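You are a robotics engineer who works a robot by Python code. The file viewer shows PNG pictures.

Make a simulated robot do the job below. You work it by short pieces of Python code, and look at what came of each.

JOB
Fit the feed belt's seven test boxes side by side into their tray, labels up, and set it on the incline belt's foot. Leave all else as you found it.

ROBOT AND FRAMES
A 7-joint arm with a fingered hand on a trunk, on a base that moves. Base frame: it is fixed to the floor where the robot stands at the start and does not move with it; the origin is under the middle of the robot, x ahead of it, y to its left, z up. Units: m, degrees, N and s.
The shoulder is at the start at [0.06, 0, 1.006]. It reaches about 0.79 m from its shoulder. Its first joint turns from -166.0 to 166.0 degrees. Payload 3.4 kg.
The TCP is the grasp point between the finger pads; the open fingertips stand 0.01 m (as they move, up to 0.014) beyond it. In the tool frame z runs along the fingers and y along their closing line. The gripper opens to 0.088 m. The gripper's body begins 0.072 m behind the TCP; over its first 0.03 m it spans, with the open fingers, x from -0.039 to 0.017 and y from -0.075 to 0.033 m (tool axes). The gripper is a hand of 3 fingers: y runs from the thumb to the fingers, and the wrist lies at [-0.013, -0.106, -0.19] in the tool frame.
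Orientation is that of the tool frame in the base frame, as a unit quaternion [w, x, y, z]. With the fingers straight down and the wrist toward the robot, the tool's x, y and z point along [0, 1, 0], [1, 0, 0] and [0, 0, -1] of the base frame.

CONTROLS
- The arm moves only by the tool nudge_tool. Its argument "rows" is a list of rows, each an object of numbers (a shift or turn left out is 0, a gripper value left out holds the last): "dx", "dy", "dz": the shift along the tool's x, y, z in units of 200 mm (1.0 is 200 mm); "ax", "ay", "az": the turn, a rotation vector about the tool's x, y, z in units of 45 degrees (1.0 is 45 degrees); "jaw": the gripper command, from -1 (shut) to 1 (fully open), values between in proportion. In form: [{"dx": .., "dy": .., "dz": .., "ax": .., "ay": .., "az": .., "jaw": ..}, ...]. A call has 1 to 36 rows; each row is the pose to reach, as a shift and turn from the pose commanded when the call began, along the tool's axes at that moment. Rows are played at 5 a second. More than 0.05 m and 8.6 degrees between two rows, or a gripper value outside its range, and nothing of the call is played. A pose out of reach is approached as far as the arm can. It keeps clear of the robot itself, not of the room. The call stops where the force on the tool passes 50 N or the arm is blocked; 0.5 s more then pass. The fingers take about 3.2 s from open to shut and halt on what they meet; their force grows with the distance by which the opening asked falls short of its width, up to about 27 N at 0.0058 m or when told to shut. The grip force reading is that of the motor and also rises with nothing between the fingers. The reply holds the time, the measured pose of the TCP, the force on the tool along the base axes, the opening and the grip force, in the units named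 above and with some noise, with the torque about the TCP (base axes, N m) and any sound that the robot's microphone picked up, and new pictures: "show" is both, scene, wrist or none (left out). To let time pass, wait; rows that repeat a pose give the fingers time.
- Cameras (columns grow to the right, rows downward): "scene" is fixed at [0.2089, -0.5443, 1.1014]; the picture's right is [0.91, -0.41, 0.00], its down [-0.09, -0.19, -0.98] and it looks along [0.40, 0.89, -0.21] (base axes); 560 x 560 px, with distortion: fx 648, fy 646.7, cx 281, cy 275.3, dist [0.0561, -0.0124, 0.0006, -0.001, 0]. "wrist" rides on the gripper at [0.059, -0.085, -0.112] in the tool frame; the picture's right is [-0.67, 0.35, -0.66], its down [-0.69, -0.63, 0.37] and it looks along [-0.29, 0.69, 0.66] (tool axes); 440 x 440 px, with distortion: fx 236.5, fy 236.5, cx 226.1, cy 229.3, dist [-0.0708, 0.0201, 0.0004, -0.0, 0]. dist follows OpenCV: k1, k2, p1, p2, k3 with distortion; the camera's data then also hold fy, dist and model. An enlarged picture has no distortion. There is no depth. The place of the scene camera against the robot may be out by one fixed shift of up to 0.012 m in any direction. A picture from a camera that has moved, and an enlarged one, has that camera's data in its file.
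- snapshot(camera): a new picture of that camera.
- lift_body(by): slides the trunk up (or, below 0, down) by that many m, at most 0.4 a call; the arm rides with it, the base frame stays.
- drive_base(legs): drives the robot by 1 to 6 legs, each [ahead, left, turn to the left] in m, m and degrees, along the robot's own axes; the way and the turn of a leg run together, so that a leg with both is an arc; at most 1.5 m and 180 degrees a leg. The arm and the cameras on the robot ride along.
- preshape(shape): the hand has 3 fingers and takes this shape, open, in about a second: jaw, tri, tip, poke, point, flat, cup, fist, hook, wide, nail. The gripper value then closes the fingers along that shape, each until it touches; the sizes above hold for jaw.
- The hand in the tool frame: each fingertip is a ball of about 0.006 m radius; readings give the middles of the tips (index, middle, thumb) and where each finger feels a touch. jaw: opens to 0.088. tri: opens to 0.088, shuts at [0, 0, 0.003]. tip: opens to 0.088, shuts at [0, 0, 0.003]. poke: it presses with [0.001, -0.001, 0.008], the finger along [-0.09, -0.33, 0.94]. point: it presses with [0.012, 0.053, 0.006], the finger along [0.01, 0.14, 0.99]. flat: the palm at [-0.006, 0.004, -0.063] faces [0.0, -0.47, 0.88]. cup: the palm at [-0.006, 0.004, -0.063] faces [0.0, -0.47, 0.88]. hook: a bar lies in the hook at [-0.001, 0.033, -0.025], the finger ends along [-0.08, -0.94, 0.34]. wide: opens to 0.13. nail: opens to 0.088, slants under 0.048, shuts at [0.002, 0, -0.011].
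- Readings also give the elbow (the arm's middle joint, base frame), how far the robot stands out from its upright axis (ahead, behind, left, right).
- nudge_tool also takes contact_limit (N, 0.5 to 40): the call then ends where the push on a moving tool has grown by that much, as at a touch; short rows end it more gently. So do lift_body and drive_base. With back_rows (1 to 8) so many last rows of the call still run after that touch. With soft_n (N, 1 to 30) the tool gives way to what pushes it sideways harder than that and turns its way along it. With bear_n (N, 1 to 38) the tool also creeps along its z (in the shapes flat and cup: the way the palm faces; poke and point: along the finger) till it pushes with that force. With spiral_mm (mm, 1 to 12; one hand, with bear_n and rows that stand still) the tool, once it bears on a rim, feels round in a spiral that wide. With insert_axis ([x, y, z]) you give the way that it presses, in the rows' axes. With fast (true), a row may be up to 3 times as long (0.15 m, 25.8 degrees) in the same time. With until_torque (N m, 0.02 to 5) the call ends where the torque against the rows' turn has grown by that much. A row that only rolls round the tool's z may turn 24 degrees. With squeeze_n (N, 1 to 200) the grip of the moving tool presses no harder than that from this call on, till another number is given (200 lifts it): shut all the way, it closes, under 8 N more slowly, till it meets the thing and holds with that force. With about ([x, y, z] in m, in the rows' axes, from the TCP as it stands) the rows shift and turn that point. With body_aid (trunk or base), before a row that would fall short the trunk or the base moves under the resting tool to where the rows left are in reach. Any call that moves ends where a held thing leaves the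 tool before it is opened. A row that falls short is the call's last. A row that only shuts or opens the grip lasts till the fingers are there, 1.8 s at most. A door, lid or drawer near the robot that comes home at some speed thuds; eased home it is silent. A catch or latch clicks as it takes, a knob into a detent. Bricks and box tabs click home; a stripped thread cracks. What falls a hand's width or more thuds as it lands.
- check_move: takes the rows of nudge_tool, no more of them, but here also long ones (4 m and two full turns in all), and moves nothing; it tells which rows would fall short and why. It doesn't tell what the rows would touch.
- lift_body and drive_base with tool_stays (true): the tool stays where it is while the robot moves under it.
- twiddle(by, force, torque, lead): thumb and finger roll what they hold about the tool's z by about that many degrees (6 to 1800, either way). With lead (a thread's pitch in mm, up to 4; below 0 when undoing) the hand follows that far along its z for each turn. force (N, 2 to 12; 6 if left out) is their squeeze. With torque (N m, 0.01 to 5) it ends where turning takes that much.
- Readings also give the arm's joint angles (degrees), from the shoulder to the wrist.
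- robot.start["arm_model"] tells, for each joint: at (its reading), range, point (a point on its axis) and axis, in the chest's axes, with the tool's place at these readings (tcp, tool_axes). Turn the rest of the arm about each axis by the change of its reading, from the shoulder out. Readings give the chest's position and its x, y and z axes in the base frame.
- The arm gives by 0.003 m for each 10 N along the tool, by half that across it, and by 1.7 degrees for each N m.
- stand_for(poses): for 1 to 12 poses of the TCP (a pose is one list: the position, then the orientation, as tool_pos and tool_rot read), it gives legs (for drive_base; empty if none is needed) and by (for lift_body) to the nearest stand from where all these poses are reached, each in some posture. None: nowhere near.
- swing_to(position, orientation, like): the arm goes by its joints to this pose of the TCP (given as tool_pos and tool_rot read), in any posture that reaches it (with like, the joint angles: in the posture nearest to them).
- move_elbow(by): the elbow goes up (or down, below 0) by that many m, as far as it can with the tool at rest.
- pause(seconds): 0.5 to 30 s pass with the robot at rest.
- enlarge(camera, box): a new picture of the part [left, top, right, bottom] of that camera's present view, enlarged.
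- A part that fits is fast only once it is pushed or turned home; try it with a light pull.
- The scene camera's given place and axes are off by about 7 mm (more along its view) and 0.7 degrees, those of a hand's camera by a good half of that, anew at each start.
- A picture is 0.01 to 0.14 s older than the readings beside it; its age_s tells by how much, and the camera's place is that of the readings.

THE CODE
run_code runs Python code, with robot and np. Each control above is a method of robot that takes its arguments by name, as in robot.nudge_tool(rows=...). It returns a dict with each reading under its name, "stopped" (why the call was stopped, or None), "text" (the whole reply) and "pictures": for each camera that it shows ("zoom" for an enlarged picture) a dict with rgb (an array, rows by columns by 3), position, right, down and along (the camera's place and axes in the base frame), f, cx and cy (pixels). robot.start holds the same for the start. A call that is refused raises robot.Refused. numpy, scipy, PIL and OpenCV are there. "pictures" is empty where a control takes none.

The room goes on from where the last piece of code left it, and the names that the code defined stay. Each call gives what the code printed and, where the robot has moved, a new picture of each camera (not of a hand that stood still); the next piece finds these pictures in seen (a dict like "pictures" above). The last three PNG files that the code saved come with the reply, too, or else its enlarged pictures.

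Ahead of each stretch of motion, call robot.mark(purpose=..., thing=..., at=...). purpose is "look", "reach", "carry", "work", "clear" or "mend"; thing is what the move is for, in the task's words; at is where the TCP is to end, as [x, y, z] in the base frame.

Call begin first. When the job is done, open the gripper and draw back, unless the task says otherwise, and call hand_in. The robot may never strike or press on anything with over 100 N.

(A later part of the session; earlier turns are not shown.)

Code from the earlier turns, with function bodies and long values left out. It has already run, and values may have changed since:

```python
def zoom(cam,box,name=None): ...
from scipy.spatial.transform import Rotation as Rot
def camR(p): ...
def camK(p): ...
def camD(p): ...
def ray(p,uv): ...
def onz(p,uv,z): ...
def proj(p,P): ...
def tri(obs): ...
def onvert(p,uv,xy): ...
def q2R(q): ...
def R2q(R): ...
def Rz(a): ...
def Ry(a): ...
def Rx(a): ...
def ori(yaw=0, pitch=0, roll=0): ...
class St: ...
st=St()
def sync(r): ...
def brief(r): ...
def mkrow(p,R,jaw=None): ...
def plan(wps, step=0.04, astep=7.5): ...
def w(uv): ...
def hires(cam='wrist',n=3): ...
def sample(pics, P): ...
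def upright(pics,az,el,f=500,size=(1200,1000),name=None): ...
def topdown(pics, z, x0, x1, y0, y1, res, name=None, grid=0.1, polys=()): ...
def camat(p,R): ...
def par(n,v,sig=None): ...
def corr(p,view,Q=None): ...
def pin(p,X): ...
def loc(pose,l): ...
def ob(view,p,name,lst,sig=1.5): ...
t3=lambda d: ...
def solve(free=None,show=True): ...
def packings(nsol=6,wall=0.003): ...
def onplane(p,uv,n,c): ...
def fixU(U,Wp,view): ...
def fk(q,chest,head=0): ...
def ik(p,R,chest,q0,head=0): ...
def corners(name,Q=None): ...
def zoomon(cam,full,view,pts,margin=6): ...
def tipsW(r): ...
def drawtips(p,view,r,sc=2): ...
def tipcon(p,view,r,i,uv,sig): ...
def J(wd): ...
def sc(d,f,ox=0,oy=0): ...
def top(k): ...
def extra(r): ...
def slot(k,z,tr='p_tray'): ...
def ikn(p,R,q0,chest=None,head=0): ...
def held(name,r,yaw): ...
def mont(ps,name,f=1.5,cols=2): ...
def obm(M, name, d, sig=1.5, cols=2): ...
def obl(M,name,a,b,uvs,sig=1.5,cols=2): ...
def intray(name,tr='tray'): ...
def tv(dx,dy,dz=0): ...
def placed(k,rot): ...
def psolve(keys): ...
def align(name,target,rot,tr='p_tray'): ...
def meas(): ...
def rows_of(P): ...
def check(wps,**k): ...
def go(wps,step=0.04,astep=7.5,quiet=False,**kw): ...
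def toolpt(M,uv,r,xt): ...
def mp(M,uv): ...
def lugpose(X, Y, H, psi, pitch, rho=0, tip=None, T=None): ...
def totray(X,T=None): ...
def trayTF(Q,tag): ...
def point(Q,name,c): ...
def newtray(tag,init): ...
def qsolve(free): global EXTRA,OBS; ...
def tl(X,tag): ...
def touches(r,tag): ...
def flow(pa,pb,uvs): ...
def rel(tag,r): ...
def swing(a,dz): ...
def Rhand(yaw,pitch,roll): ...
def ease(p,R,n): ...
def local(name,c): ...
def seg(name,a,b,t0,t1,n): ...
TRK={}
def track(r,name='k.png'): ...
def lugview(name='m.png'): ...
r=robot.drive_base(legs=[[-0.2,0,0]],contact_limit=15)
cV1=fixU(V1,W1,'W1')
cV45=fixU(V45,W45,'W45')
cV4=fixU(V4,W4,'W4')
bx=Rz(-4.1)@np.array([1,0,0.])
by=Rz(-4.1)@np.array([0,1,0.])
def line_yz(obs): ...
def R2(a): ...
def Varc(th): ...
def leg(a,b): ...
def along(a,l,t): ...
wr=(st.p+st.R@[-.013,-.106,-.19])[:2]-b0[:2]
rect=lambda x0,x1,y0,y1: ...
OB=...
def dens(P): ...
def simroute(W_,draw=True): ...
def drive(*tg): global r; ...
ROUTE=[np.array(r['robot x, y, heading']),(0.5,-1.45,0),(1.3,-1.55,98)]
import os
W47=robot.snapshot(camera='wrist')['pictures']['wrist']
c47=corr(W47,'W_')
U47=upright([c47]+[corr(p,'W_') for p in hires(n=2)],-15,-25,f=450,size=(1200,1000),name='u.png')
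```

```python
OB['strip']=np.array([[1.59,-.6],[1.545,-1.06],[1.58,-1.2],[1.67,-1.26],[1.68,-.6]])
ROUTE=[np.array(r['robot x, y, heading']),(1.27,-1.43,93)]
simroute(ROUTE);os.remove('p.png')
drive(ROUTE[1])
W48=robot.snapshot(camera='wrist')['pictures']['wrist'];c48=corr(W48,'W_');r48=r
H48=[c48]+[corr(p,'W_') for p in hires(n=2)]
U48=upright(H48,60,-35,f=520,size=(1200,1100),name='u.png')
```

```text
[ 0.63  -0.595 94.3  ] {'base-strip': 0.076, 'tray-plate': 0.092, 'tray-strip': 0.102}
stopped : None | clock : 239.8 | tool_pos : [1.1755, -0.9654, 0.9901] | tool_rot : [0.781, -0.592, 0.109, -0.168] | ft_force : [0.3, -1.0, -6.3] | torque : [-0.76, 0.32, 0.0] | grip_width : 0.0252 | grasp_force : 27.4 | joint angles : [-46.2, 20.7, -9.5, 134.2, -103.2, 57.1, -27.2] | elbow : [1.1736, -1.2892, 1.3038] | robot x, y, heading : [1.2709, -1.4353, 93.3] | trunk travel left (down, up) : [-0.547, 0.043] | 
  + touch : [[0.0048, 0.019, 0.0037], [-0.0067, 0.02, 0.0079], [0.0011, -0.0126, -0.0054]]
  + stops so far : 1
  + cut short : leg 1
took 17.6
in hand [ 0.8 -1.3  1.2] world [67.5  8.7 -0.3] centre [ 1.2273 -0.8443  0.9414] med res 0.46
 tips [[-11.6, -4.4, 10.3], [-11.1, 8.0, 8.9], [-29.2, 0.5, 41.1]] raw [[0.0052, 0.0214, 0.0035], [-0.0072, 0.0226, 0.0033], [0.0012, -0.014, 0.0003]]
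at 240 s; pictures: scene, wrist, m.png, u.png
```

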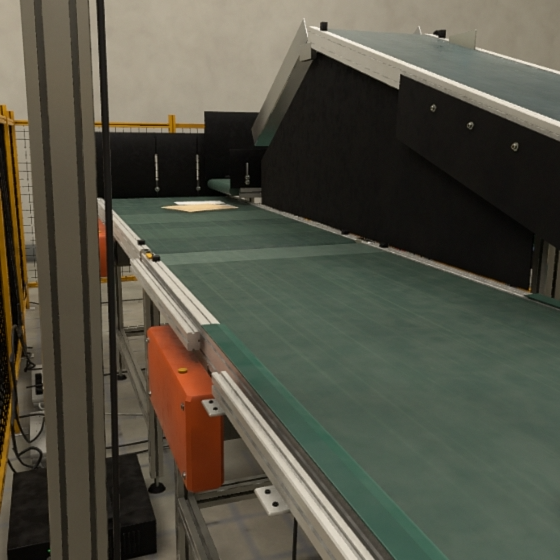

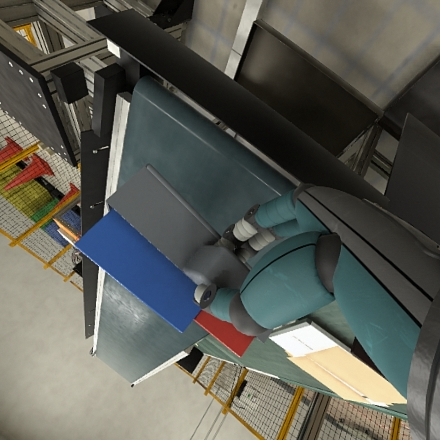

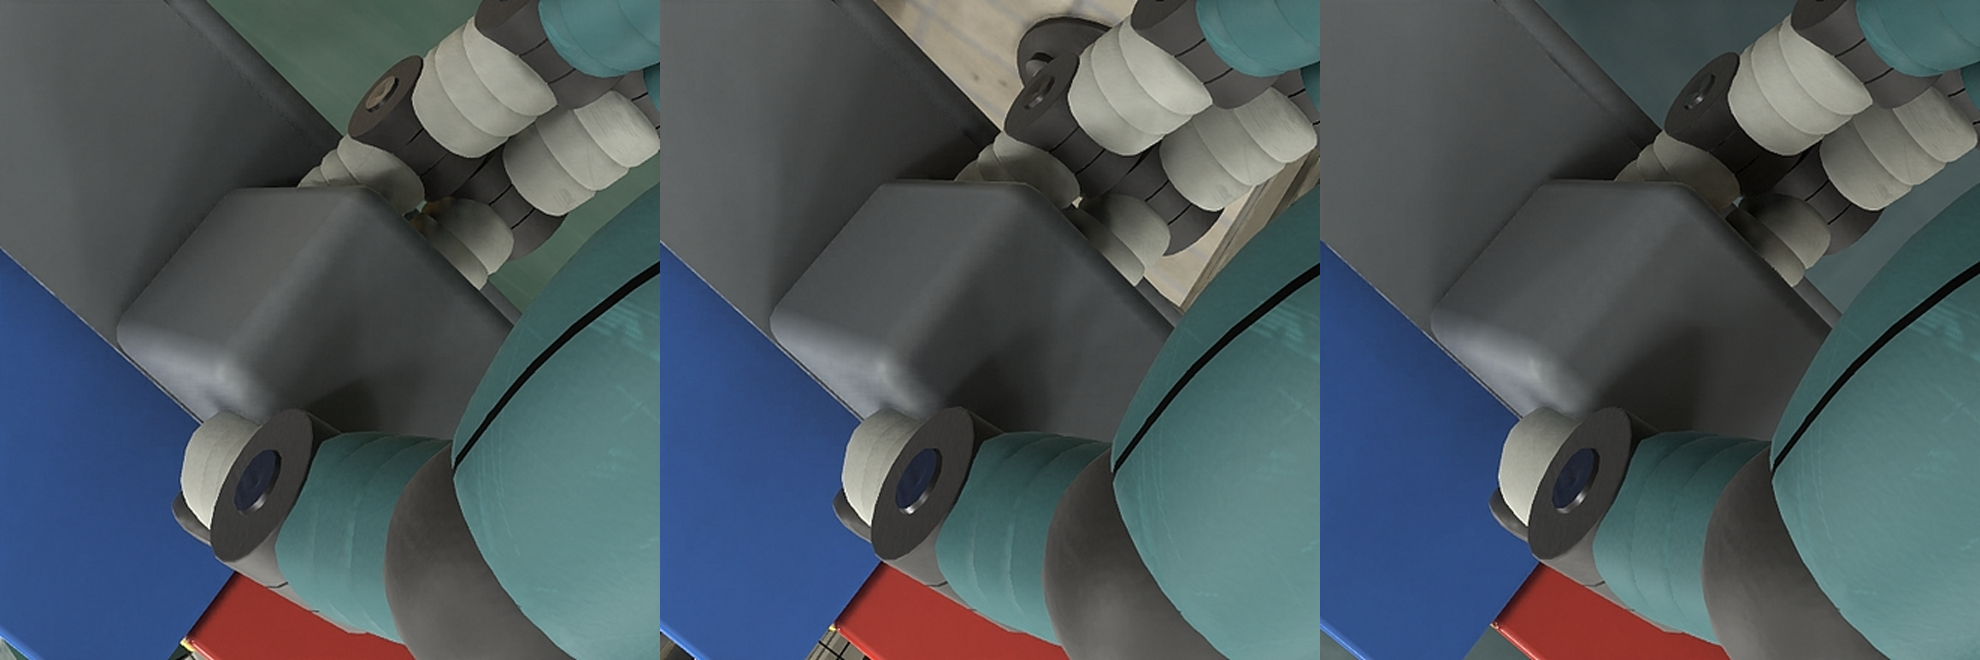

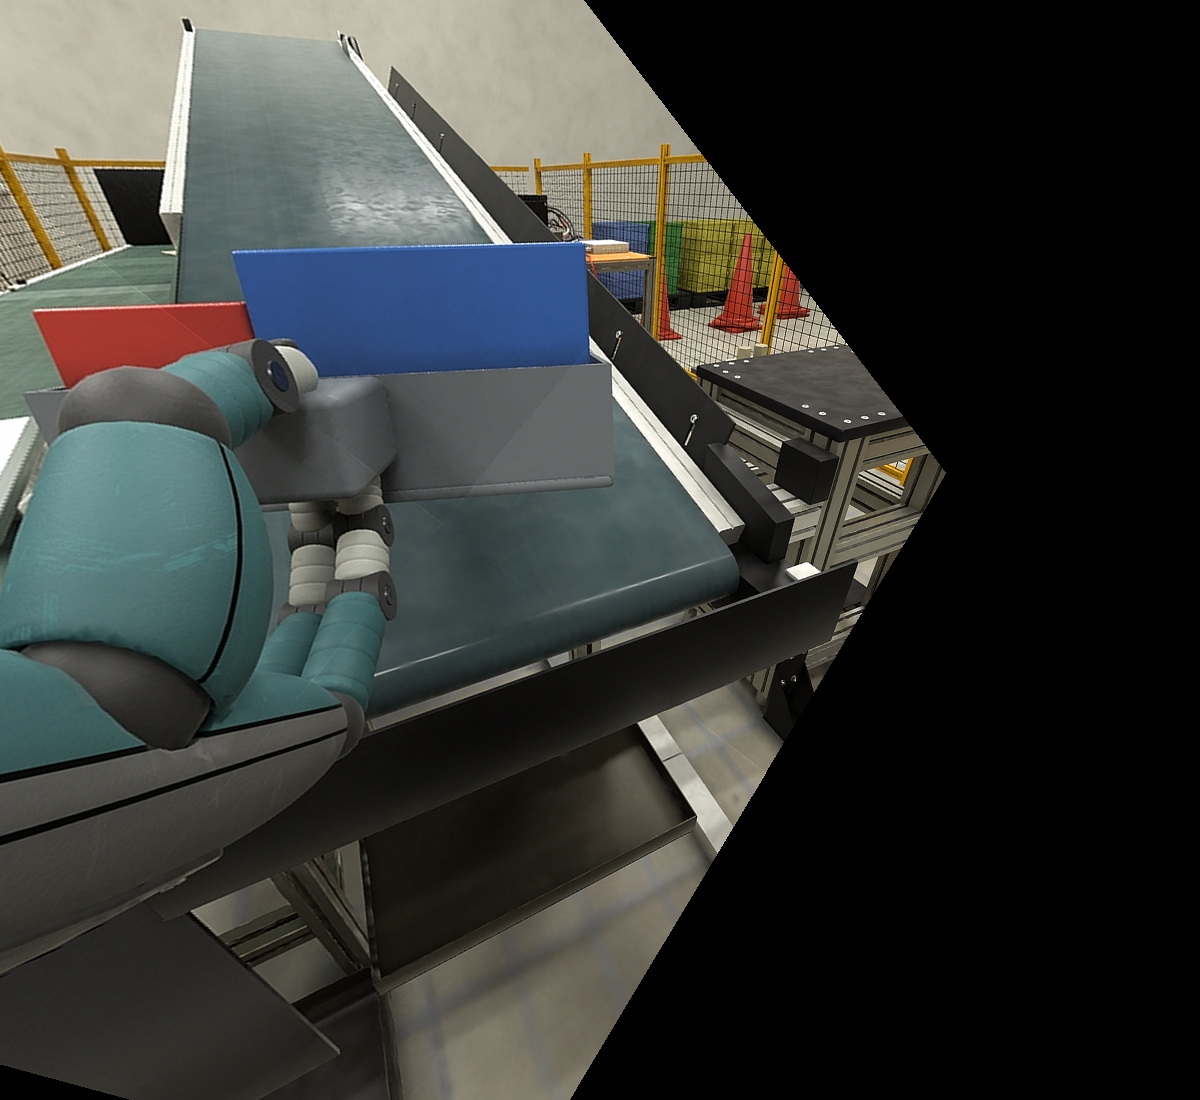

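```python
B=lambda P:np.round([P@bx,P@by,P[2]],4)
for n,a,b in [('plate corner',(857,563),(876,426)),('pin2',(694,418),(744,397)),('pin1',(618,334),(589,371)),('bracket',(803,571),(882,445))]:
    X,e=tri([(U48,a),(cV1,b)]);print(n,B(X),e)
def line3(o1,o2):
    ns=[];cs=[]
    for p,a,b in (o1,o2):
        o,d=ray(p,a);_,d2=ray(p,b);n=np.cross(d,d2);n/=np.linalg.norm(n);ns.append(n);cs.append(n@o)
    out=[np.linalg.solve(np.array(ns+[by]),cs+[y]) for y in(-0.75,-0.3)]
    print(B(out[0]),B(out[1]),'slope',np.degrees(np.arctan2(out[1][2]-out[0][2],0.45)));return out
Lr=line3((U48,(726,543),(495,243)),(cV1,(857,451),(175,343)))
sl=np.arctan2(Lr[1][2]-Lr[0][2],0.45);nI=np.array([0,0,np.cos(sl)])-by*np.sin(sl);cI=nI@Lr[0]
for uv in [(176,300),(183,212),(193,32),(340,42),(728,556),(380,674),(737,590),(368,718)]: print(uv,B(onplane(U48,uv,nI,cI)))
print('plate top',line_yz([(cV1,(876,426)),(cV1,(1100,548)),(cV45,(765,511)),(U48,(857,563)),(U48,(368,731))]))
print('roller tangent',line_yz([(cV1,(872,454)),(cV4,(303,402)),(U48,(730,595)),(U48,(368,718))]))
for uv in [(20,497),(500,547),(1000,597)]: print('green flap edge',B(onplane(cV1,uv,nI,cI)))
for uv in [(198,598),(360,567)]: print('green flap edge 4',B(onplane(cV4,uv,nI,cI)))
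line3((cV1,(20,497),(1000,597)),(cV4,(198,598),(360,567)));
```

```text
plate corner [ 1.59   -0.8048  0.7881] [0.0001, 0.0001]
pin2 [ 1.5469 -0.6232  0.8555] [0.0, 0.0]
pin1 [ 1.5473 -0.4619  0.9005] [0.0002, 0.0002]
bracket [ 1.55   -0.7881  0.7814] [0.0004, 0.0004]
[ 1.5062 -0.75    0.7912] [ 1.5087 -0.3     0.9189] slope 15.849139563973216
(176, 300) [ 1.1057 -0.2428  0.9352]
(183, 212) [1.1071 0.0182 1.0093]
(193, 32) [1.1038 1.4454 1.4145]
(340, 42) [1.5178 1.5052 1.4314]
(728, 556) [ 1.4997 -0.7533  0.7903]
(380, 674) [ 1.2266 -0.7592  0.7886]
(737, 590) [ 1.4865 -0.7839  0.7816]
(368, 718) [ 1.2152 -0.7843  0.7815]
plate top (array([-0.8032,  0.7891]), array([-0.0001,  0.0009, -0.0009,  0.0018, -0.0021]))
roller tangent (array([-0.7751,  0.7707]), array([ 0.0023, -0.0023,  0.0012, -0.0004]))
green flap edge [ 1.1184 -0.0184  0.9989]
green flap edge [ 1.1162 -0.2575  0.931 ]
green flap edge [ 1.1172 -0.6174  0.8288]
green flap edge 4 [ 1.1147 -0.614   0.8298]
green flap edge 4 [ 1.114  -0.6875  0.8089]
[ 1.1093 -0.75    0.794 ] [ 1.1181 -0.3     0.9189] slope 15.50498816454562
at 240 s; pictures: none, as the robot has not moved
```

```python
uI=by*np.cos(sl)+np.array([0,0,np.sin(sl)]);RI=np.array([uI,-bx,nI]).T;OI=bx*1.308+by*-0.75+np.array([0,0,0.7912]);UW=0.055
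oT,RT=TRK['o'].copy(),TRK['R'].copy()
def landpose(hF,alpha,delta=0,du=0):
    R=RI@Ry(alpha);o=OI+RI@[UW+0.228+du,0,hF]-R@[0.114,0,0]
    Rh=R@RT.T;p=o-Rh@oT;g_=o+R@[-0.135,0,0.025];dR=RI@Ry(delta)@RI.T
    return g_+dR@(p-g_),dR@Rh
def incpose(X,Y,H,pitch,tip,psi=0,rho=0):
    R=RI@ori(180-psi,pitch)@Rz(rho);return OI+RI@[UW+X/1000,Y/1000,H/1000]-R@np.array(tip),R
def inI(P): return np.round(((np.array(P)-OI)@RI-[UW,0,0])*1000,1)
A1=landpose(0.03,17)
e_=landpose(0,10,7);print(inI(e_[0]+e_[1]@[-0.008,0.02,0.003]),Rot.from_matrix(RI.T@e_[1]@ori(180,-90).T).as_euler('ZYX',degrees=True))
c=check([(*A1,None),(*landpose(0,14),None),(*e_,None),(*incpose(-12,8,8,-72,[-.009,.05,.003]),None),(*incpose(-55,8,10,-55,[-.009,.05,.003]),None),(*incpose(-80,8,80,-55,[-.009,.05,.003]),None)])
print(A1[0],e_[0])
```

```text
[-8.7  8.8 52.1] [-0.1808 -7.7234 -1.4271]
17 would fall short: row 10, 11 (row 10: joint 5 at its end (1 is at the shoulder); short by 0.005 m and 6.0 degrees; another posture of the arm reaches the last pose; with body_aid the robot looks for a place from which the rows are in reach)
fingertips at the last pose, as now bent (base frame): [[1.254, -0.879, 0.887], [1.241, -0.878, 0.886], [1.25, -0.869, 0.921]]
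[ 1.2506 -0.8285  0.9306] [ 1.2511 -0.8221  0.8712]
at 240 s; pictures: scene, wrist
```

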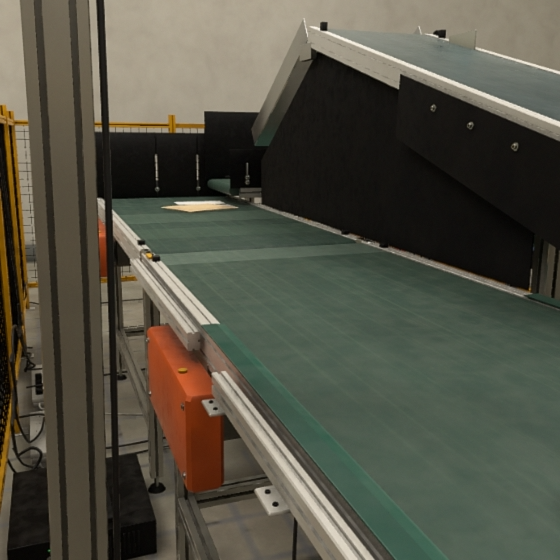

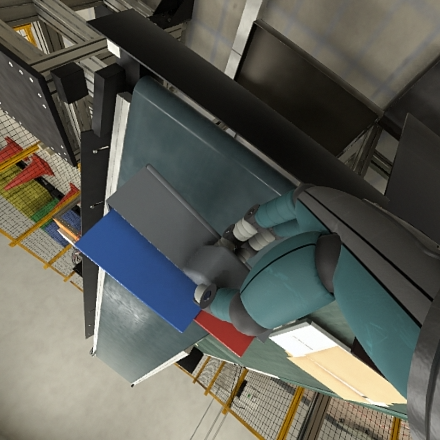

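```python
TO=[-.009,.05,.003]
for bxx in (1.308,1.28,1.26,1.24):
    OI=bx*bxx+by*-0.75+np.array([0,0,0.7912]);print(bxx)
    c=check(ease(*landpose(0.03,17),16)+[(*landpose(0,14),None,0.01),(*landpose(0,10,7),None,0.005),(*incpose(-12,8,8,-72,TO),None),(*incpose(-55,8,10,-55,TO),None),(*incpose(-80,8,80,-55,TO),None)])
    q=np.array(r['joint angles']);ch=np.array(r['chest position'])
    for P_ in (landpose(0.03,17),landpose(0,14),landpose(0,10,7),incpose(-12,8,8,-72,TO),incpose(-55,8,10,-55,TO)):
        q,e=ikn(*P_,q,ch,93.3);print(q,e)
```

```text
1.308
34 every row is in reach
fingertips at the last pose, as now bent (base frame): [[1.254, -0.879, 0.887], [1.241, -0.878, 0.886], [1.25, -0.869, 0.921]]
[ -19.    45.3  -14.9  118.2 -163.7   57.     4.2] 0.0
[ -17.8   56.8  -13.6  111.2 -162.3   64.     5.9] 0.0
[ -17.4   58.   -13.2  110.4 -162.6   61.5    5.9] 0.0
[  -5.2   45.5   -3.6  106.4 -164.    22.9   -6.4] 0.0
[ -11.    41.4  -11.   104.8 -162.9   -1.2   -4.6] 0.0
1.28
34 every row is in reach
fingertips at the last pose, as now bent (base frame): [[1.226, -0.877, 0.887], [1.213, -0.876, 0.886], [1.222, -0.867, 0.921]]
[ -22.4   45.8  -13.9  116.6 -158.3   55.9    1.3] 0.0
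[ -21.4   57.2  -12.8  109.6 -157.5   62.7    3.5] 0.0
[ -20.9   58.4  -12.4  108.7 -157.7   60.2    3.5] 0.0
[ -16.7   47.   -12.3  104.9 -162.    20.9    0. ] 0.0
[ -18.8   42.8  -15.6  103.2 -162.4   -2.5    0.3] 0.0
1.26
34 every row is in reach
fingertips at the last pose, as now bent (base frame): [[1.206, -0.875, 0.887], [1.193, -0.875, 0.887], [1.202, -0.866, 0.921]]
[ -24.9   46.3  -13.2  115.1 -154.4   55.1   -0.9] 0.0
[ -23.8   57.6  -12.3  108.1 -154.    61.7    1.7] 0.0
[ -23.4   58.7  -11.8  107.2 -154.2   59.2    1.6] 0.0
[ -20.2   47.8  -13.1  103.5 -156.    20.    -3.3] 0.0
[ -24.6   44.2  -19.5  101.8 -156.3   -3.9   -1.6] 0.0
1.24
34 every row is in reach
fingertips at the last pose, as now bent (base frame): [[1.186, -0.874, 0.887], [1.173, -0.873, 0.887], [1.183, -0.864, 0.921]]
[ -27.3   46.9  -12.7  113.3 -150.6   54.3   -3.1] 0.0
[ -26.3   58.1  -11.9  106.3 -150.5   60.7   -0.2] 0.0
[ -25.8   59.3  -11.4  105.5 -150.6   58.2   -0.3] 0.0
[ -23.7   48.7  -14.2  101.8 -149.7   19.1   -6.8] 0.0
[ -30.4   46.   -23.7  100.2 -150.3   -5.6   -3.1] 0.0
at 240 s; pictures: scene, wrist
```

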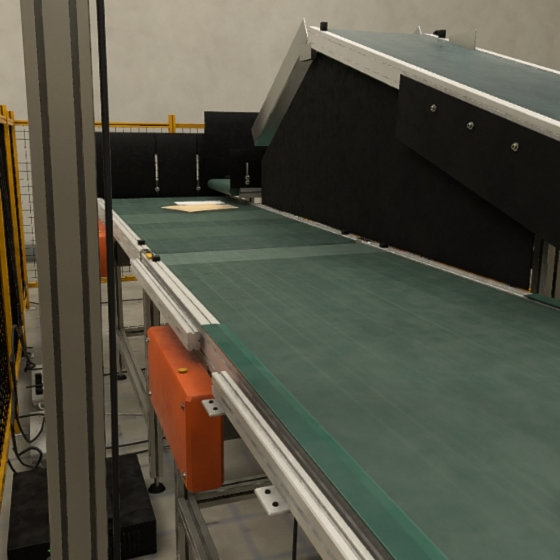

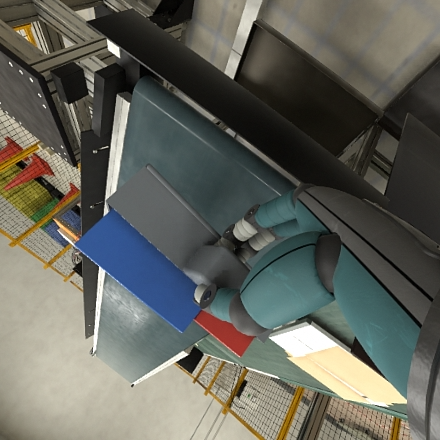

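```python
OI=bx*1.29+by*-0.75+np.array([0,0,0.7912])
robot.mark(purpose='carry',thing='tray with the seven test boxes',at=landpose(0,10,7)[0].tolist())
wp=ease(*landpose(0.025,17),24)
c=check(wp)
if 'every row' in c['text']:
    r=go(wp,show='wrist');track(r,None);lugview()
    print('far edge',inI(TRK['ow']+TRK['Rw']@[0.114,0.079,0]),inI(TRK['ow']+TRK['Rw']@[0.114,-0.079,0]))
```

```text
24 every row is in reach
fingertips at the last pose, as now bent (base frame): [[1.238, -0.816, 0.906], [1.225, -0.814, 0.905], [1.232, -0.831, 0.938]]
stopped : None | clock : 245.4 | tool_pos : [1.2333, -0.8257, 0.9236] | tool_rot : [0.835, -0.549, 0.016, -0.044] | ft_force : [-0.3, 0.2, -6.5] | torque : [-0.88, 0.06, -0.02] | grip_width : 0.0252 | grasp_force : 27.3 | joint angles : [-25.4, 47.7, -18.4, 116.2, -159.2, 55.2, 5.5] | elbow : [1.1725, -1.1786, 1.2231] | robot x, y, heading : [1.2708, -1.4353, 93.3] | trunk travel left (down, up) : [-0.547, 0.043] | 
  + touch : [[0.0041, 0.0183, 0.0037], [-0.0071, 0.0205, 0.008], [0.0007, -0.0131, -0.0048]]
  + joints allow a turn about the tool's z of : [0.0, -200.0]
  + stops so far : 1
err [ 0.0005  0.0001 -0.0022] 0.42
in hand [ 0.4 -2.1  0.6] world [85.1  0.5 -0.6] centre [ 1.2442 -0.6895  0.8942] med res 0.32
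 tips [[-11.0, -6.5, 10.0], [-10.7, 5.9, 8.7], [-28.3, -2.0, 41.0]] raw [[0.0052, 0.0214, 0.0035], [-0.0072, 0.0226, 0.0033], [0.0012, -0.014, 0.0003]]
far edge [228.7  77.2  24.5] [227.2 -80.8  26.8]
at 245 s; pictures: scene, wrist, m.png
```

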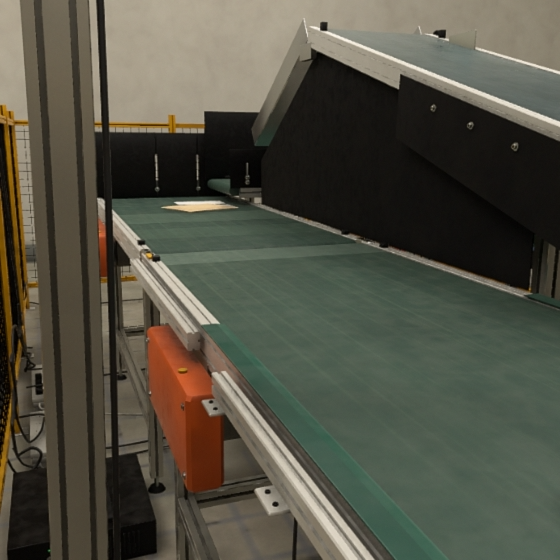

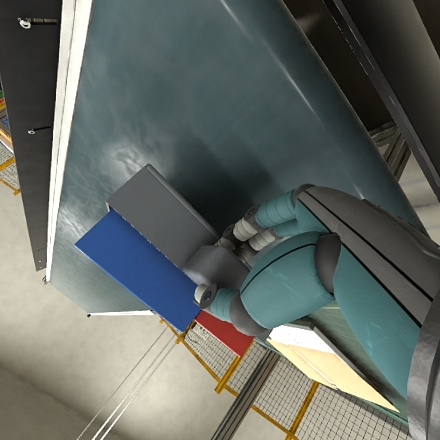

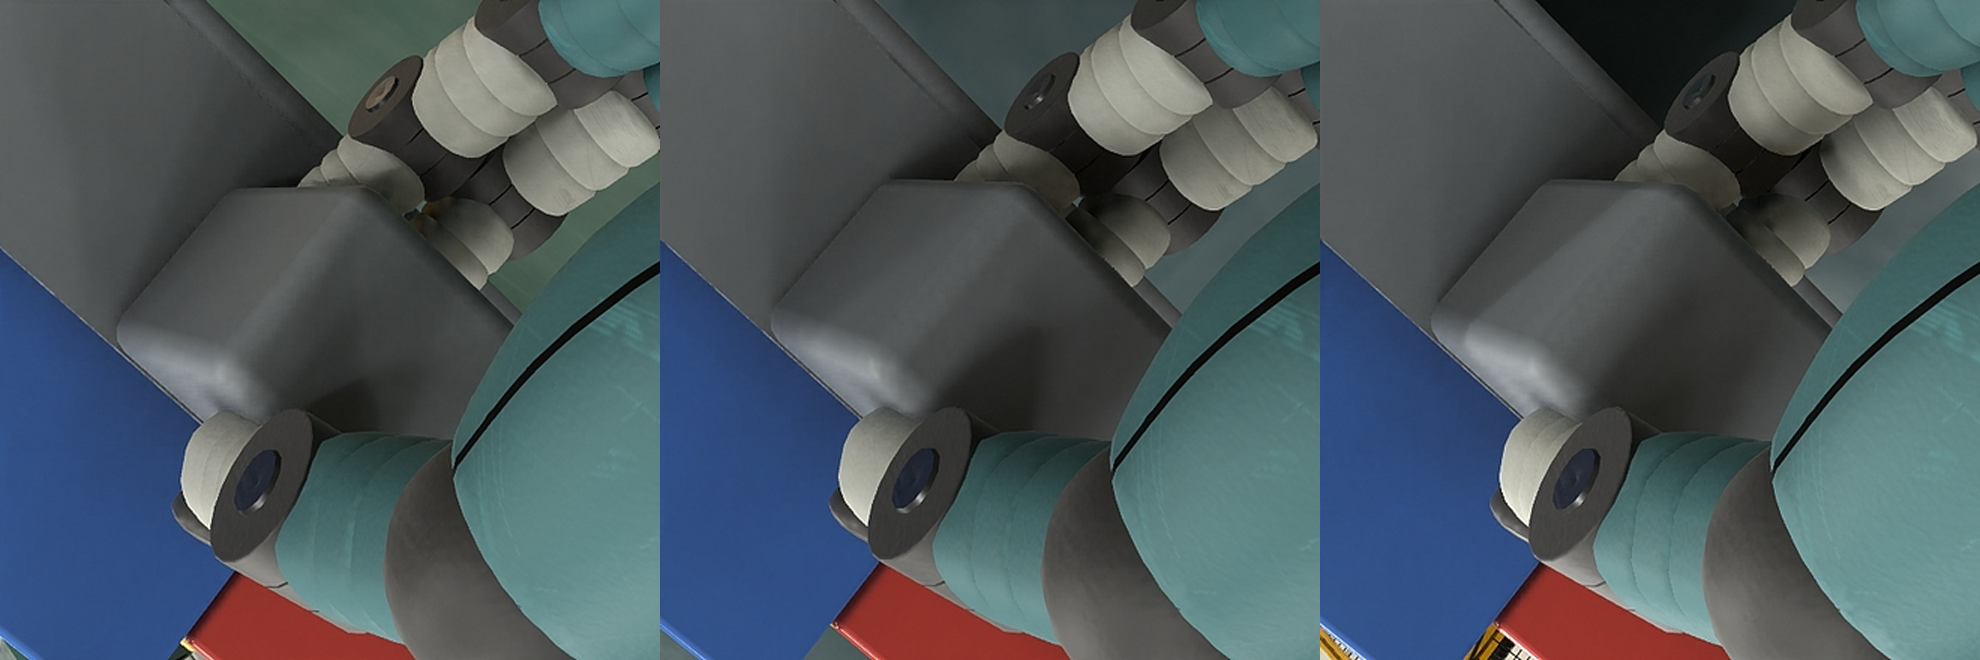

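```python
wp=[(*landpose(0,14.5),None,0.004),(*landpose(0,11,5),None,0.003)]+[(None,None,None)]*2
c=check(wp,astep=1.5)
if 'every row' in c['text']:
    r=go(wp,astep=1.5,contact_limit=8,show='wrist');track(r,'k.png');lugview()
    print('far edge',inI(TRK['ow']+TRK['Rw']@[0.114,0,0]),'near edge',inI(TRK['ow']+TRK['Rw']@[-0.114,0,0]),'tips',inI(tipsW(r)))
```

```text
17 every row is in reach
fingertips at the last pose, as now bent (base frame): [[1.238, -0.81, 0.856], [1.226, -0.809, 0.855], [1.232, -0.826, 0.887]]
stopped : None | clock : 249.0 | tool_pos : [1.2314, -0.8232, 0.8756] | tool_rot : [0.845, -0.533, 0.014, -0.04] | ft_force : [0.1, -2.4, -3.5] | torque : [-0.25, 0.03, -0.01] | grip_width : 0.0245 | grasp_force : 26.7 | joint angles : [-23.7, 59.9, -16.5, 109.1, -158.1, 62.0, 7.8] | elbow : [1.1654, -1.1537, 1.1753] | robot x, y, heading : [1.2708, -1.4354, 93.3] | trunk travel left (down, up) : [-0.547, 0.043] | 
  + mean force : [0.06, -2.14, -4.27]
  + touch : [[0.0045, 0.0181, 0.0037], [-0.0066, 0.0191, 0.0058], [0.0005, -0.01, -0.0016]]
  + joints allow a turn about the tool's z of : [0.0, -180.0]
  + stops so far : 1
err [-0.0017 -0.0023  0.    ] 1.01
in hand [-0.5 -7.4  1.1] world [84.9 -7.  -0. ] centre [ 1.2454 -0.6837  0.8615] med res 0.39
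 tips [[-13.2, -3.9, 12.0], [-14.4, 9.5, 11.7], [-27.8, 0.3, 42.1]] raw [[0.0052, 0.0214, 0.0035], [-0.0082, 0.0211, 0.0025], [0.0015, -0.0118, -0.0006]]
far edge [227.9  -2.9   7.1] near edge [ 2.7  0.8 42.3] tips [[ -8.6  -2.8  56.2]
 [ -9.6  10.6  56. ]
 [-18.2   1.7  88.1]]
at 249 s; pictures: scene, wrist, k.png, m.png
```

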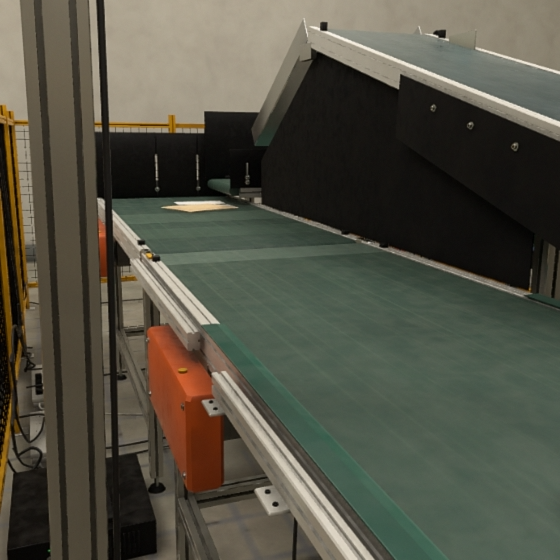

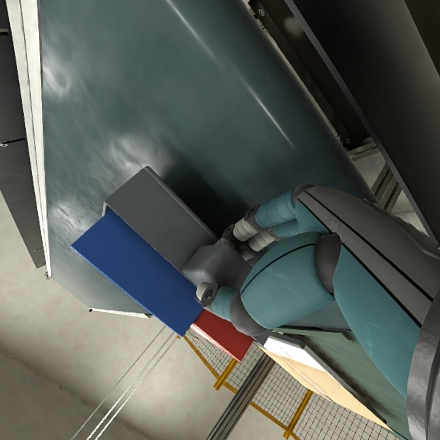

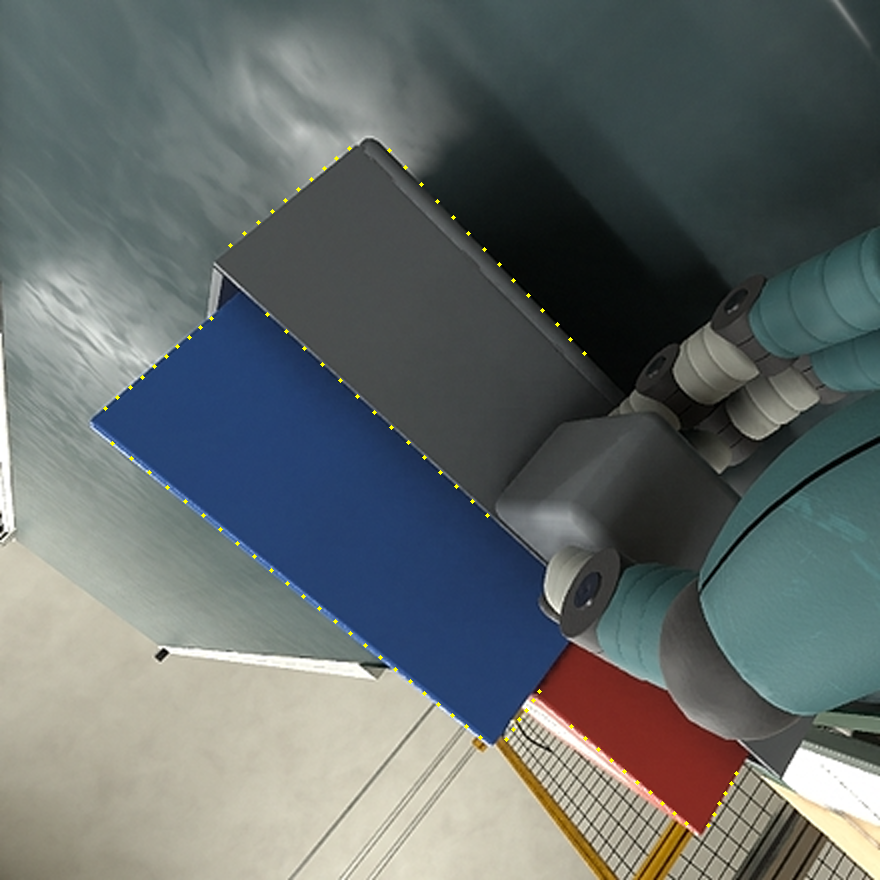

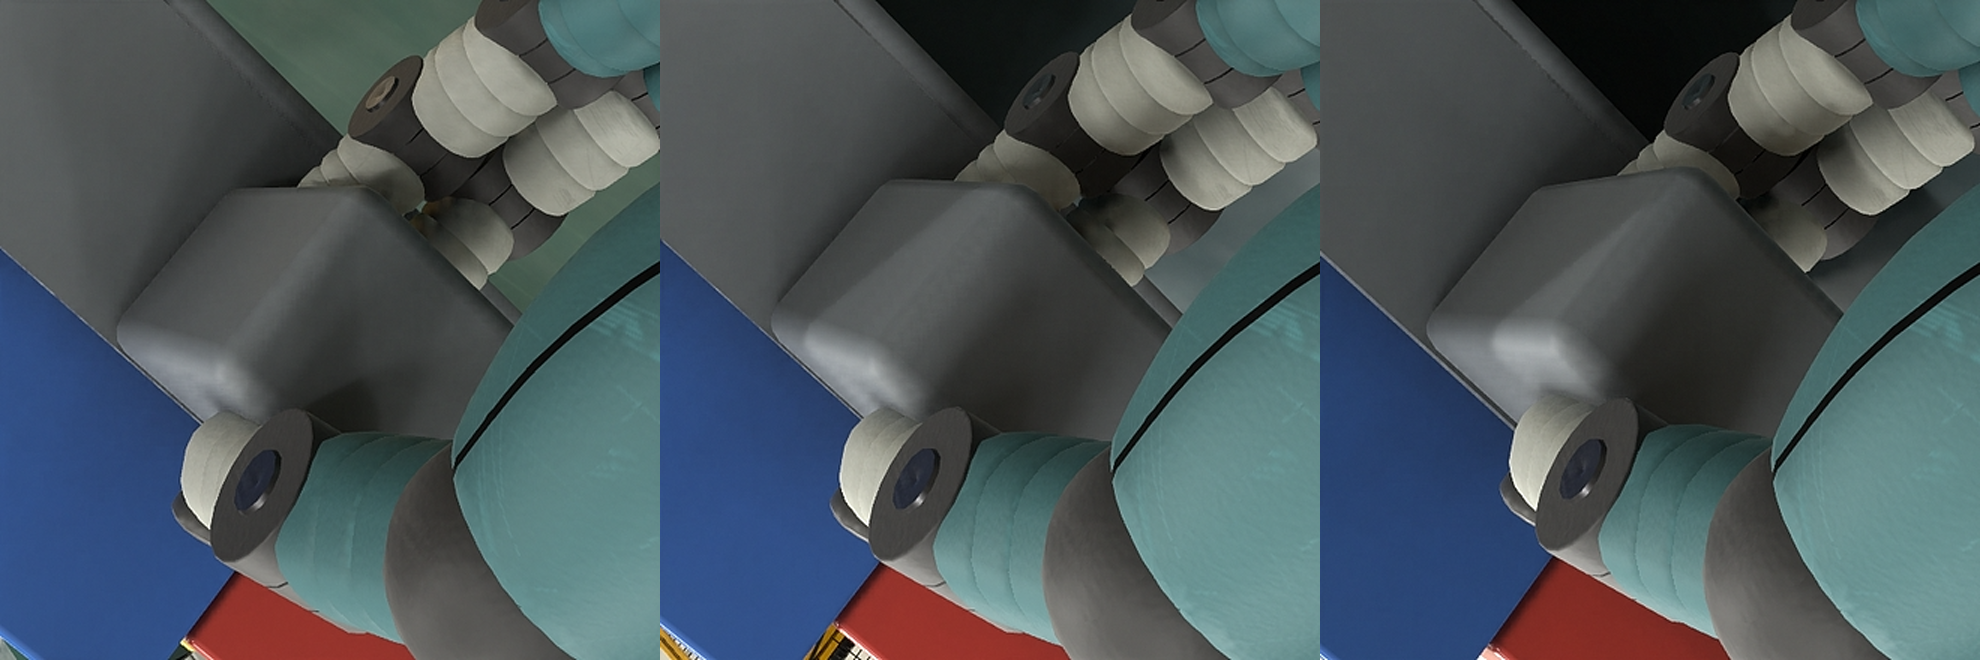

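```python
robot.mark(purpose='carry',thing='tray with the seven test boxes',at=incpose(-16,9,11,-80,TO)[0].tolist())
st.jaw=J(0.024)
r=go([(None,None,J(0.042))],quiet=True);print(r['stopped'],r['ft_force'],inI(tipsW(r)))
tipw=lambda wd:[-.009,wd/2+.006,.003]
wp=[(*incpose(-10,9.5,36,-93,tipw(.056)),J(.056),0.004),(*incpose(-12,9.5,22,-87,tipw(.072)),J(.072),0.004),(*incpose(-16,9.5,12,-80,TO),1,0.004),(None,None,None),(None,None,None)]
c=check(wp,astep=1.5)
if 'every row' in c['text'] and not r['stopped']:
    r=go(wp,astep=1.5,contact_limit=10,show='wrist');track(r,'k.png');lugview()
    print('far edge',inI(TRK['ow']+TRK['Rw']@[0.114,0,0]),'near edge',inI(TRK['ow']+TRK['Rw']@[-0.114,0,0]),'tips',inI(tipsW(r)))
```

```text
None [0.3, -1.0, -2.3] [[ -7.9  -3.9  42.6]
 [ -7.3   9.9  41.8]
 [-16.2   3.1 101.7]]
15 every row is in reach
fingertips at the last pose, as now bent (base frame): [[1.239, -0.809, 0.83], [1.225, -0.808, 0.83], [1.234, -0.815, 0.89]]
stopped : None | clock : 254.5 | tool_pos : [1.2328, -0.8157, 0.8616] | tool_rot : [0.743, -0.669, 0.026, -0.025] | ft_force : [0.5, 1.3, -2.8] | torque : [0.07, -0.02, 0.01] | grip_width : 0.0808 | grasp_force : 0.1 | joint angles : [-16.3, 48.5, -11.3, 110.2, -164.1, 35.8, 3.0] | elbow : [1.199, -1.168, 1.2202] | robot x, y, heading : [1.2708, -1.4353, 93.3] | trunk travel left (down, up) : [-0.547, 0.043] | 
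  + mean force : [-0.07, 0.49, -2.65]
  + touch : [[0.0071, 0.0373, -0.023], None, None]
  + joints allow a turn about the tool's z of : [0.0, -210.0]
  + stops so far : 1
err [-0.0016 -0.0015 -0.0012] 0.33
in hand [  3.6 -22.4   0. ] world [89.2 -2.4  1.6] centre [ 1.2364 -0.6854  0.8252] med res 1.05
 tips [[-9.3, -3.1, -8.8], [-8.0, 11.5, -7.3], [-16.6, 4.3, 91.3]] raw [[0.0045, 0.051, 0.0024], [-0.0101, 0.0492, 0.003], [0.0, -0.0495, 0.0011]]
far edge [213.8  14.3 -36. ] near edge [-7.6  1.1 16.8] tips [[-18.6  -2.2  10.3]
 [-17.6  12.4  12.1]
 [ -2.6   1.8 109.6]]
at 255 s; pictures: scene, wrist, k.png, m.png
```

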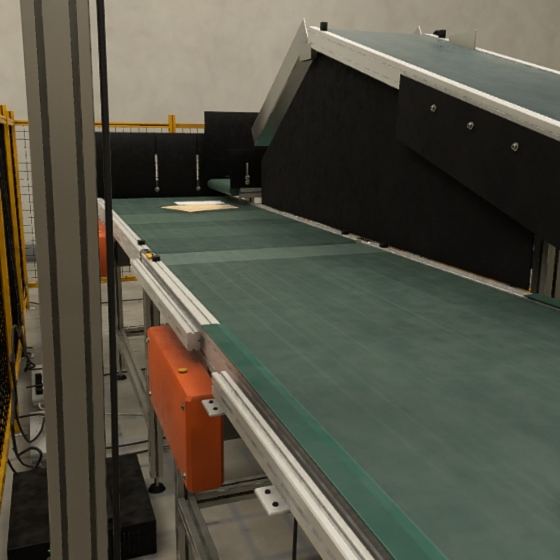

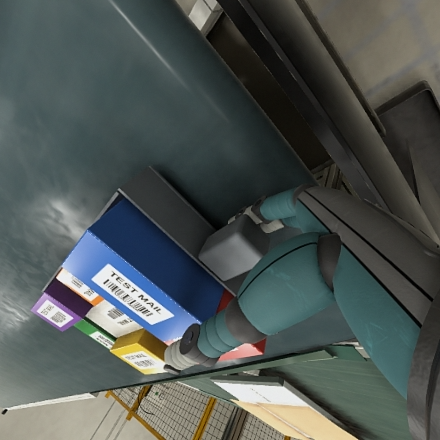

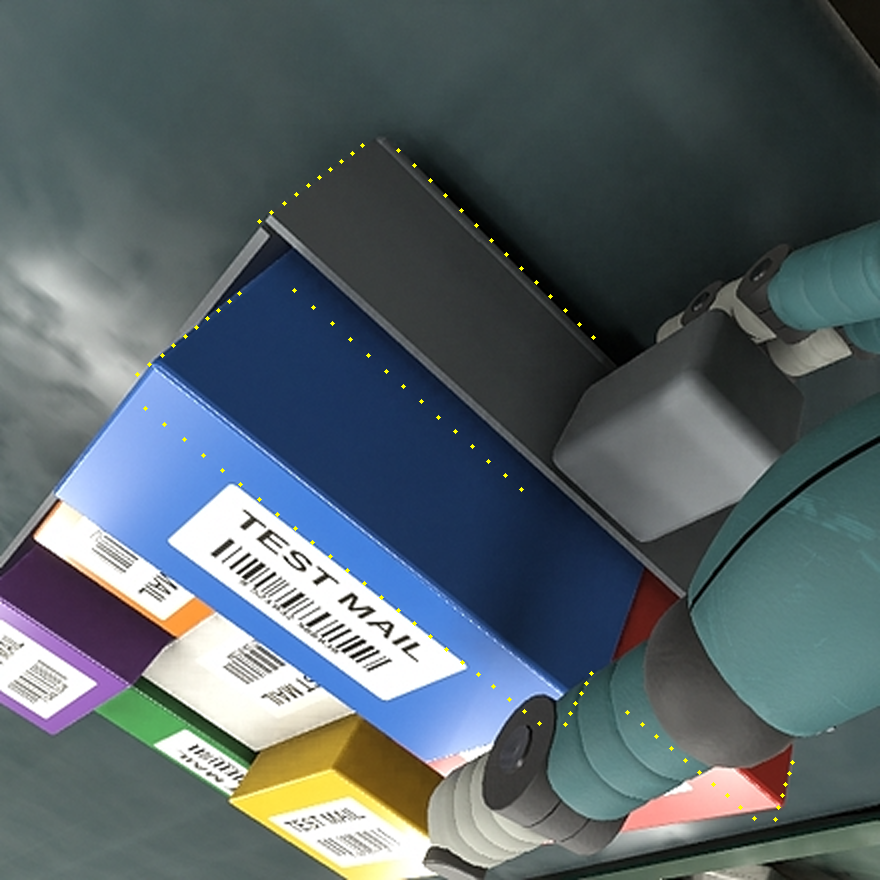

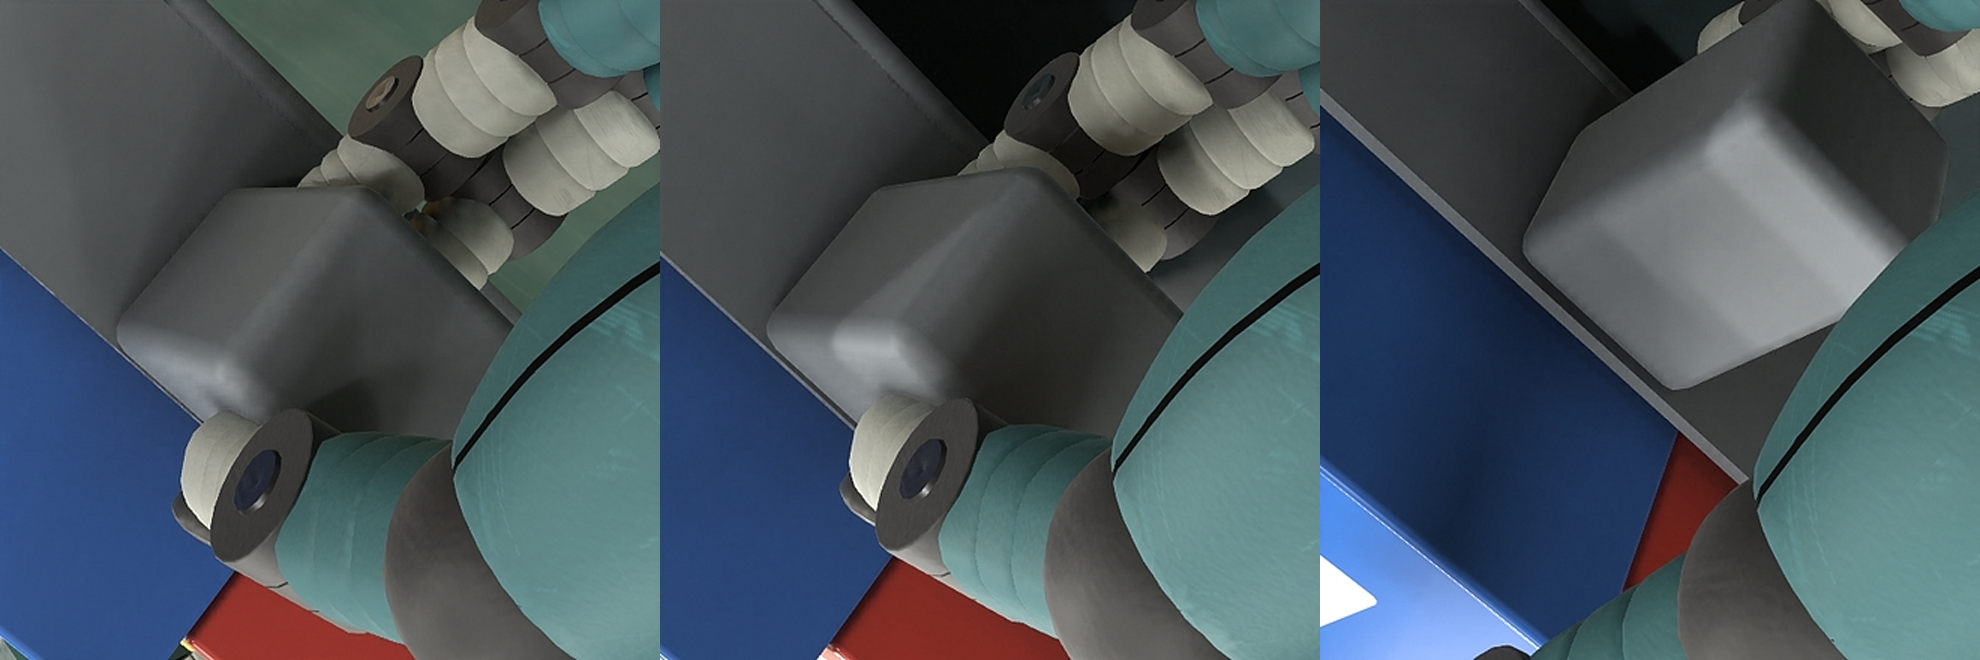

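```python
import inspect
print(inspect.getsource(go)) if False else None
wps=[]
for X,Y,H,pt in [(-22,9.5,10.5,-78),(-32,9.5,10,-66),(-42,9.5,10,-60),(-56,9.5,10,-55)]:
    p,R=incpose(X,Y,H,pt,TO)
    wps.append((p,R,None))
    print(np.round(p,4))
r=check(wps,step=0.004,astep=2)
print(r if not isinstance(r,dict) else r.get('text'))
s=robot.snapshot(camera='wrist')
print(s['text'])
```

```text
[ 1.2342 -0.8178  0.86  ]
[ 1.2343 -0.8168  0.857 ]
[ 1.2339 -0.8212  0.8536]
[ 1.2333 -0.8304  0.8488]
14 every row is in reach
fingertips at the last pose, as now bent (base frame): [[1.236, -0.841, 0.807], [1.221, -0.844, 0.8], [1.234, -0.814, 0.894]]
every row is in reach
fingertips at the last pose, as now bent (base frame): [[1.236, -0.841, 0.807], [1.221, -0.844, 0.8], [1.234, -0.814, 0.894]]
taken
at 257 s; pictures: scene, wrist
```

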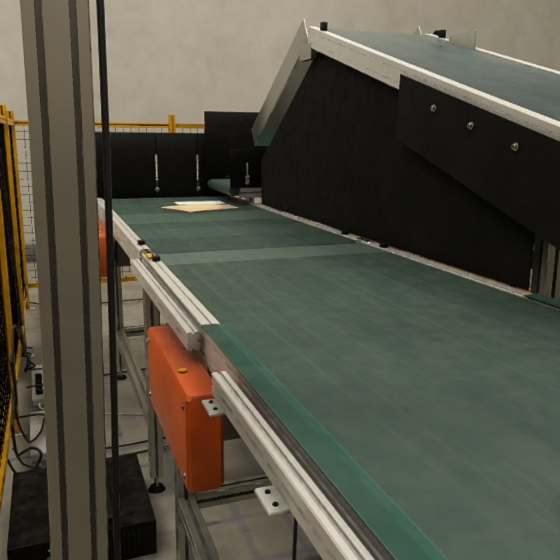

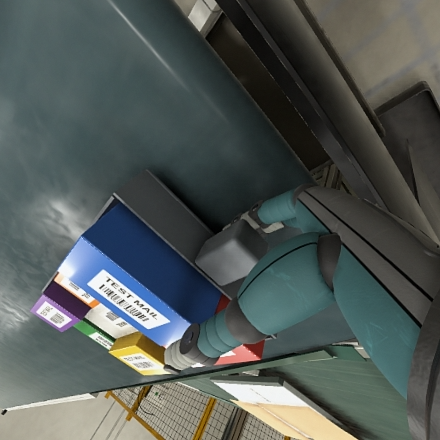

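```python
pe,Re=incpose(-56,9.5,10,-55,TO)
robot.mark(purpose='clear',thing='tray',at=[float(x) for x in pe])
wps=[]
for X,Y,H,pt in [(-22,9.5,10.5,-78),(-32,9.5,10,-66)]:
    p,R=incpose(X,Y,H,pt,TO)
    wps.append((p,R,None))
r=go(wps,step=0.003,astep=2,contact_limit=8,show='wrist')
print(r['text'])
print(tipsW(r))
```

```text
stopped : None | clock : 259.8 | tool_pos : [1.2335, -0.8171, 0.857] | tool_rot : [-0.656, 0.754, -0.029, 0.021] | ft_force : [-1.1, 0.2, -2.7] | torque : [0.03, 0.01, -0.02] | grip_width : 0.0804 | grasp_force : 0.0 | joint angles : [-9.3, 43.3, -5.1, 107.0, -155.6, 15.4, -11.6] | elbow : [1.2261, -1.1744, 1.2406] | robot x, y, heading : [1.2708, -1.4354, 93.3] | trunk travel left (down, up) : [-0.547, 0.043] | 
  + clock : 259.8
  + tool_pos : [1.2335, -0.8171, 0.857]
  + tool_rot : [-0.656, 0.754, -0.029, 0.021]
  + ft_force : [-1.1, 0.2, -2.7]
  + torque : [0.03, 0.01, -0.02]
  + grip_width : 0.0804
  + grasp_force : 0.0
  + shape : jaw
  + fingertips : [[0.004, 0.0427, 0.0035], [-0.0101, 0.0492, 0.003], [0.0, -0.0495, 0.0011]]
  + touch : [[0.0049, 0.0359, -0.0128], None, None]
  + joint angles : [-9.3, 43.3, -5.1, 107.0, -155.6, 15.4, -11.6]
  + elbow : [1.2261, -1.1744, 1.2406]
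  + joints allow a turn about the tool's z of : [90.0, -70.0]
  + trunk travel left (down, up) : [-0.547, 0.043]
  + robot x, y, heading : [1.2708, -1.4354, 93.3]
  + stands out : [0.633, 0.274, 0.264, 0.279]
  + chest position : [1.2683, -1.4336, 1.0722]
  + chest axes : [[-0.0571, 0.9984, -0.0002], [-0.9984, -0.0571, -0.0005], [-0.0006, 0.0002, 1.0]]
  + stops so far : 1
err [-0.0008 -0.0003 -0.    ] 0.41
clock: 259.8
tool_pos: [1.2335, -0.8171, 0.857]
tool_rot: [-0.656, 0.754, -0.029, 0.021]
ft_force: [-1.1, 0.2, -2.7]
torque: [0.03, 0.01, -0.02]
grip_width: 0.0804
grasp_force: 0.0
shape: jaw
fingertips: [[0.004, 0.0427, 0.0035], [-0.0101, 0.0492, 0.003], [0.0, -0.0495, 0.0011]]
touch: [[0.0049, 0.0359, -0.0128], -, -]
joint angles: [-9.3, 43.3, -5.1, 107.0, -155.6, 15.4, -11.6]
elbow: [1.2261, -1.1744, 1.2406]
joints allow a turn about the tool's z of: [90.0, -70.0]
trunk travel left (down, up): [-0.547, 0.043]
robot x, y, heading: [1.2708, -1.4354, 93.3]
stands out: [0.633, 0.274, 0.264, 0.279]
chest position: [1.2683, -1.4336, 1.0722]
chest axes: [[-0.0571, 0.9984, -0.0002], [-0.9984, -0.0571, -0.0005], [-0.0006, 0.0002, 1.0]]
stops so far: 1
[[ 1.237  -0.8198  0.8142]
 [ 1.2228 -0.8202  0.8079]
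 [ 1.2344 -0.8092  0.9059]]
at 260 s; pictures: scene, wrist
```

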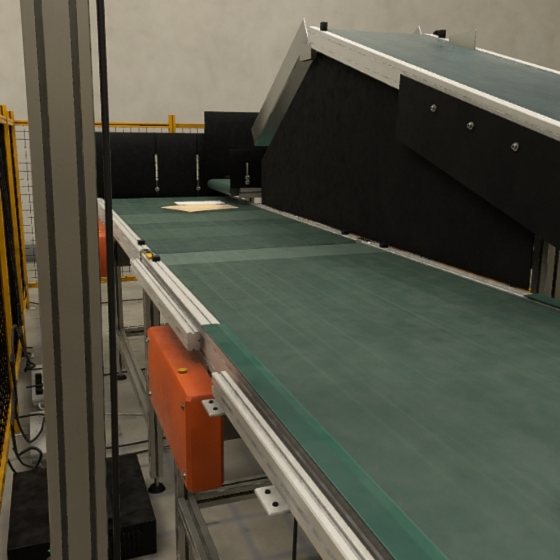

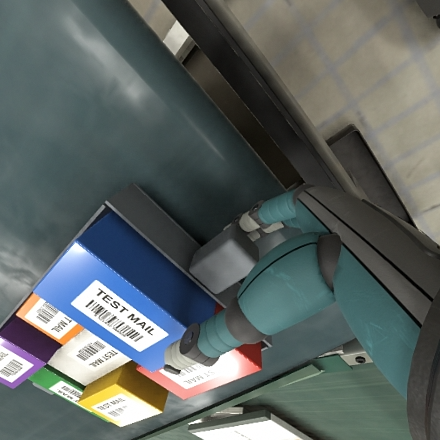

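```python
from scipy.spatial.transform import Rotation as Rot_
def toolTF(r):
    q=r['tool_rot']; return np.array(r['tool_pos']),Rot_.from_quat([q[1],q[2],q[3],q[0]]).as_matrix()
p_,R_=toolTF(r)
print('touch',inI(p_+R_@np.array(r['touch'][0])))
for t in r['fingertips']: print(inI(p_+R_@np.array(t)))
p0,R0=incpose(-16,9.5,12,-80,TO)
print('prev touch',inI(p0+R0@np.array([0.007,0.037,-0.023])))
zoom('wrist',[150,170,310,330],'z.png')
```

```text
touch [-40.9  -3.5  29.3]
[-28.8  -2.5  16.5]
[-31.8  11.6  10.8]
[  6.3   0.9 101.8]
prev touch [-39.3  -6.5  29.3]
at 262 s; pictures: z.png
```

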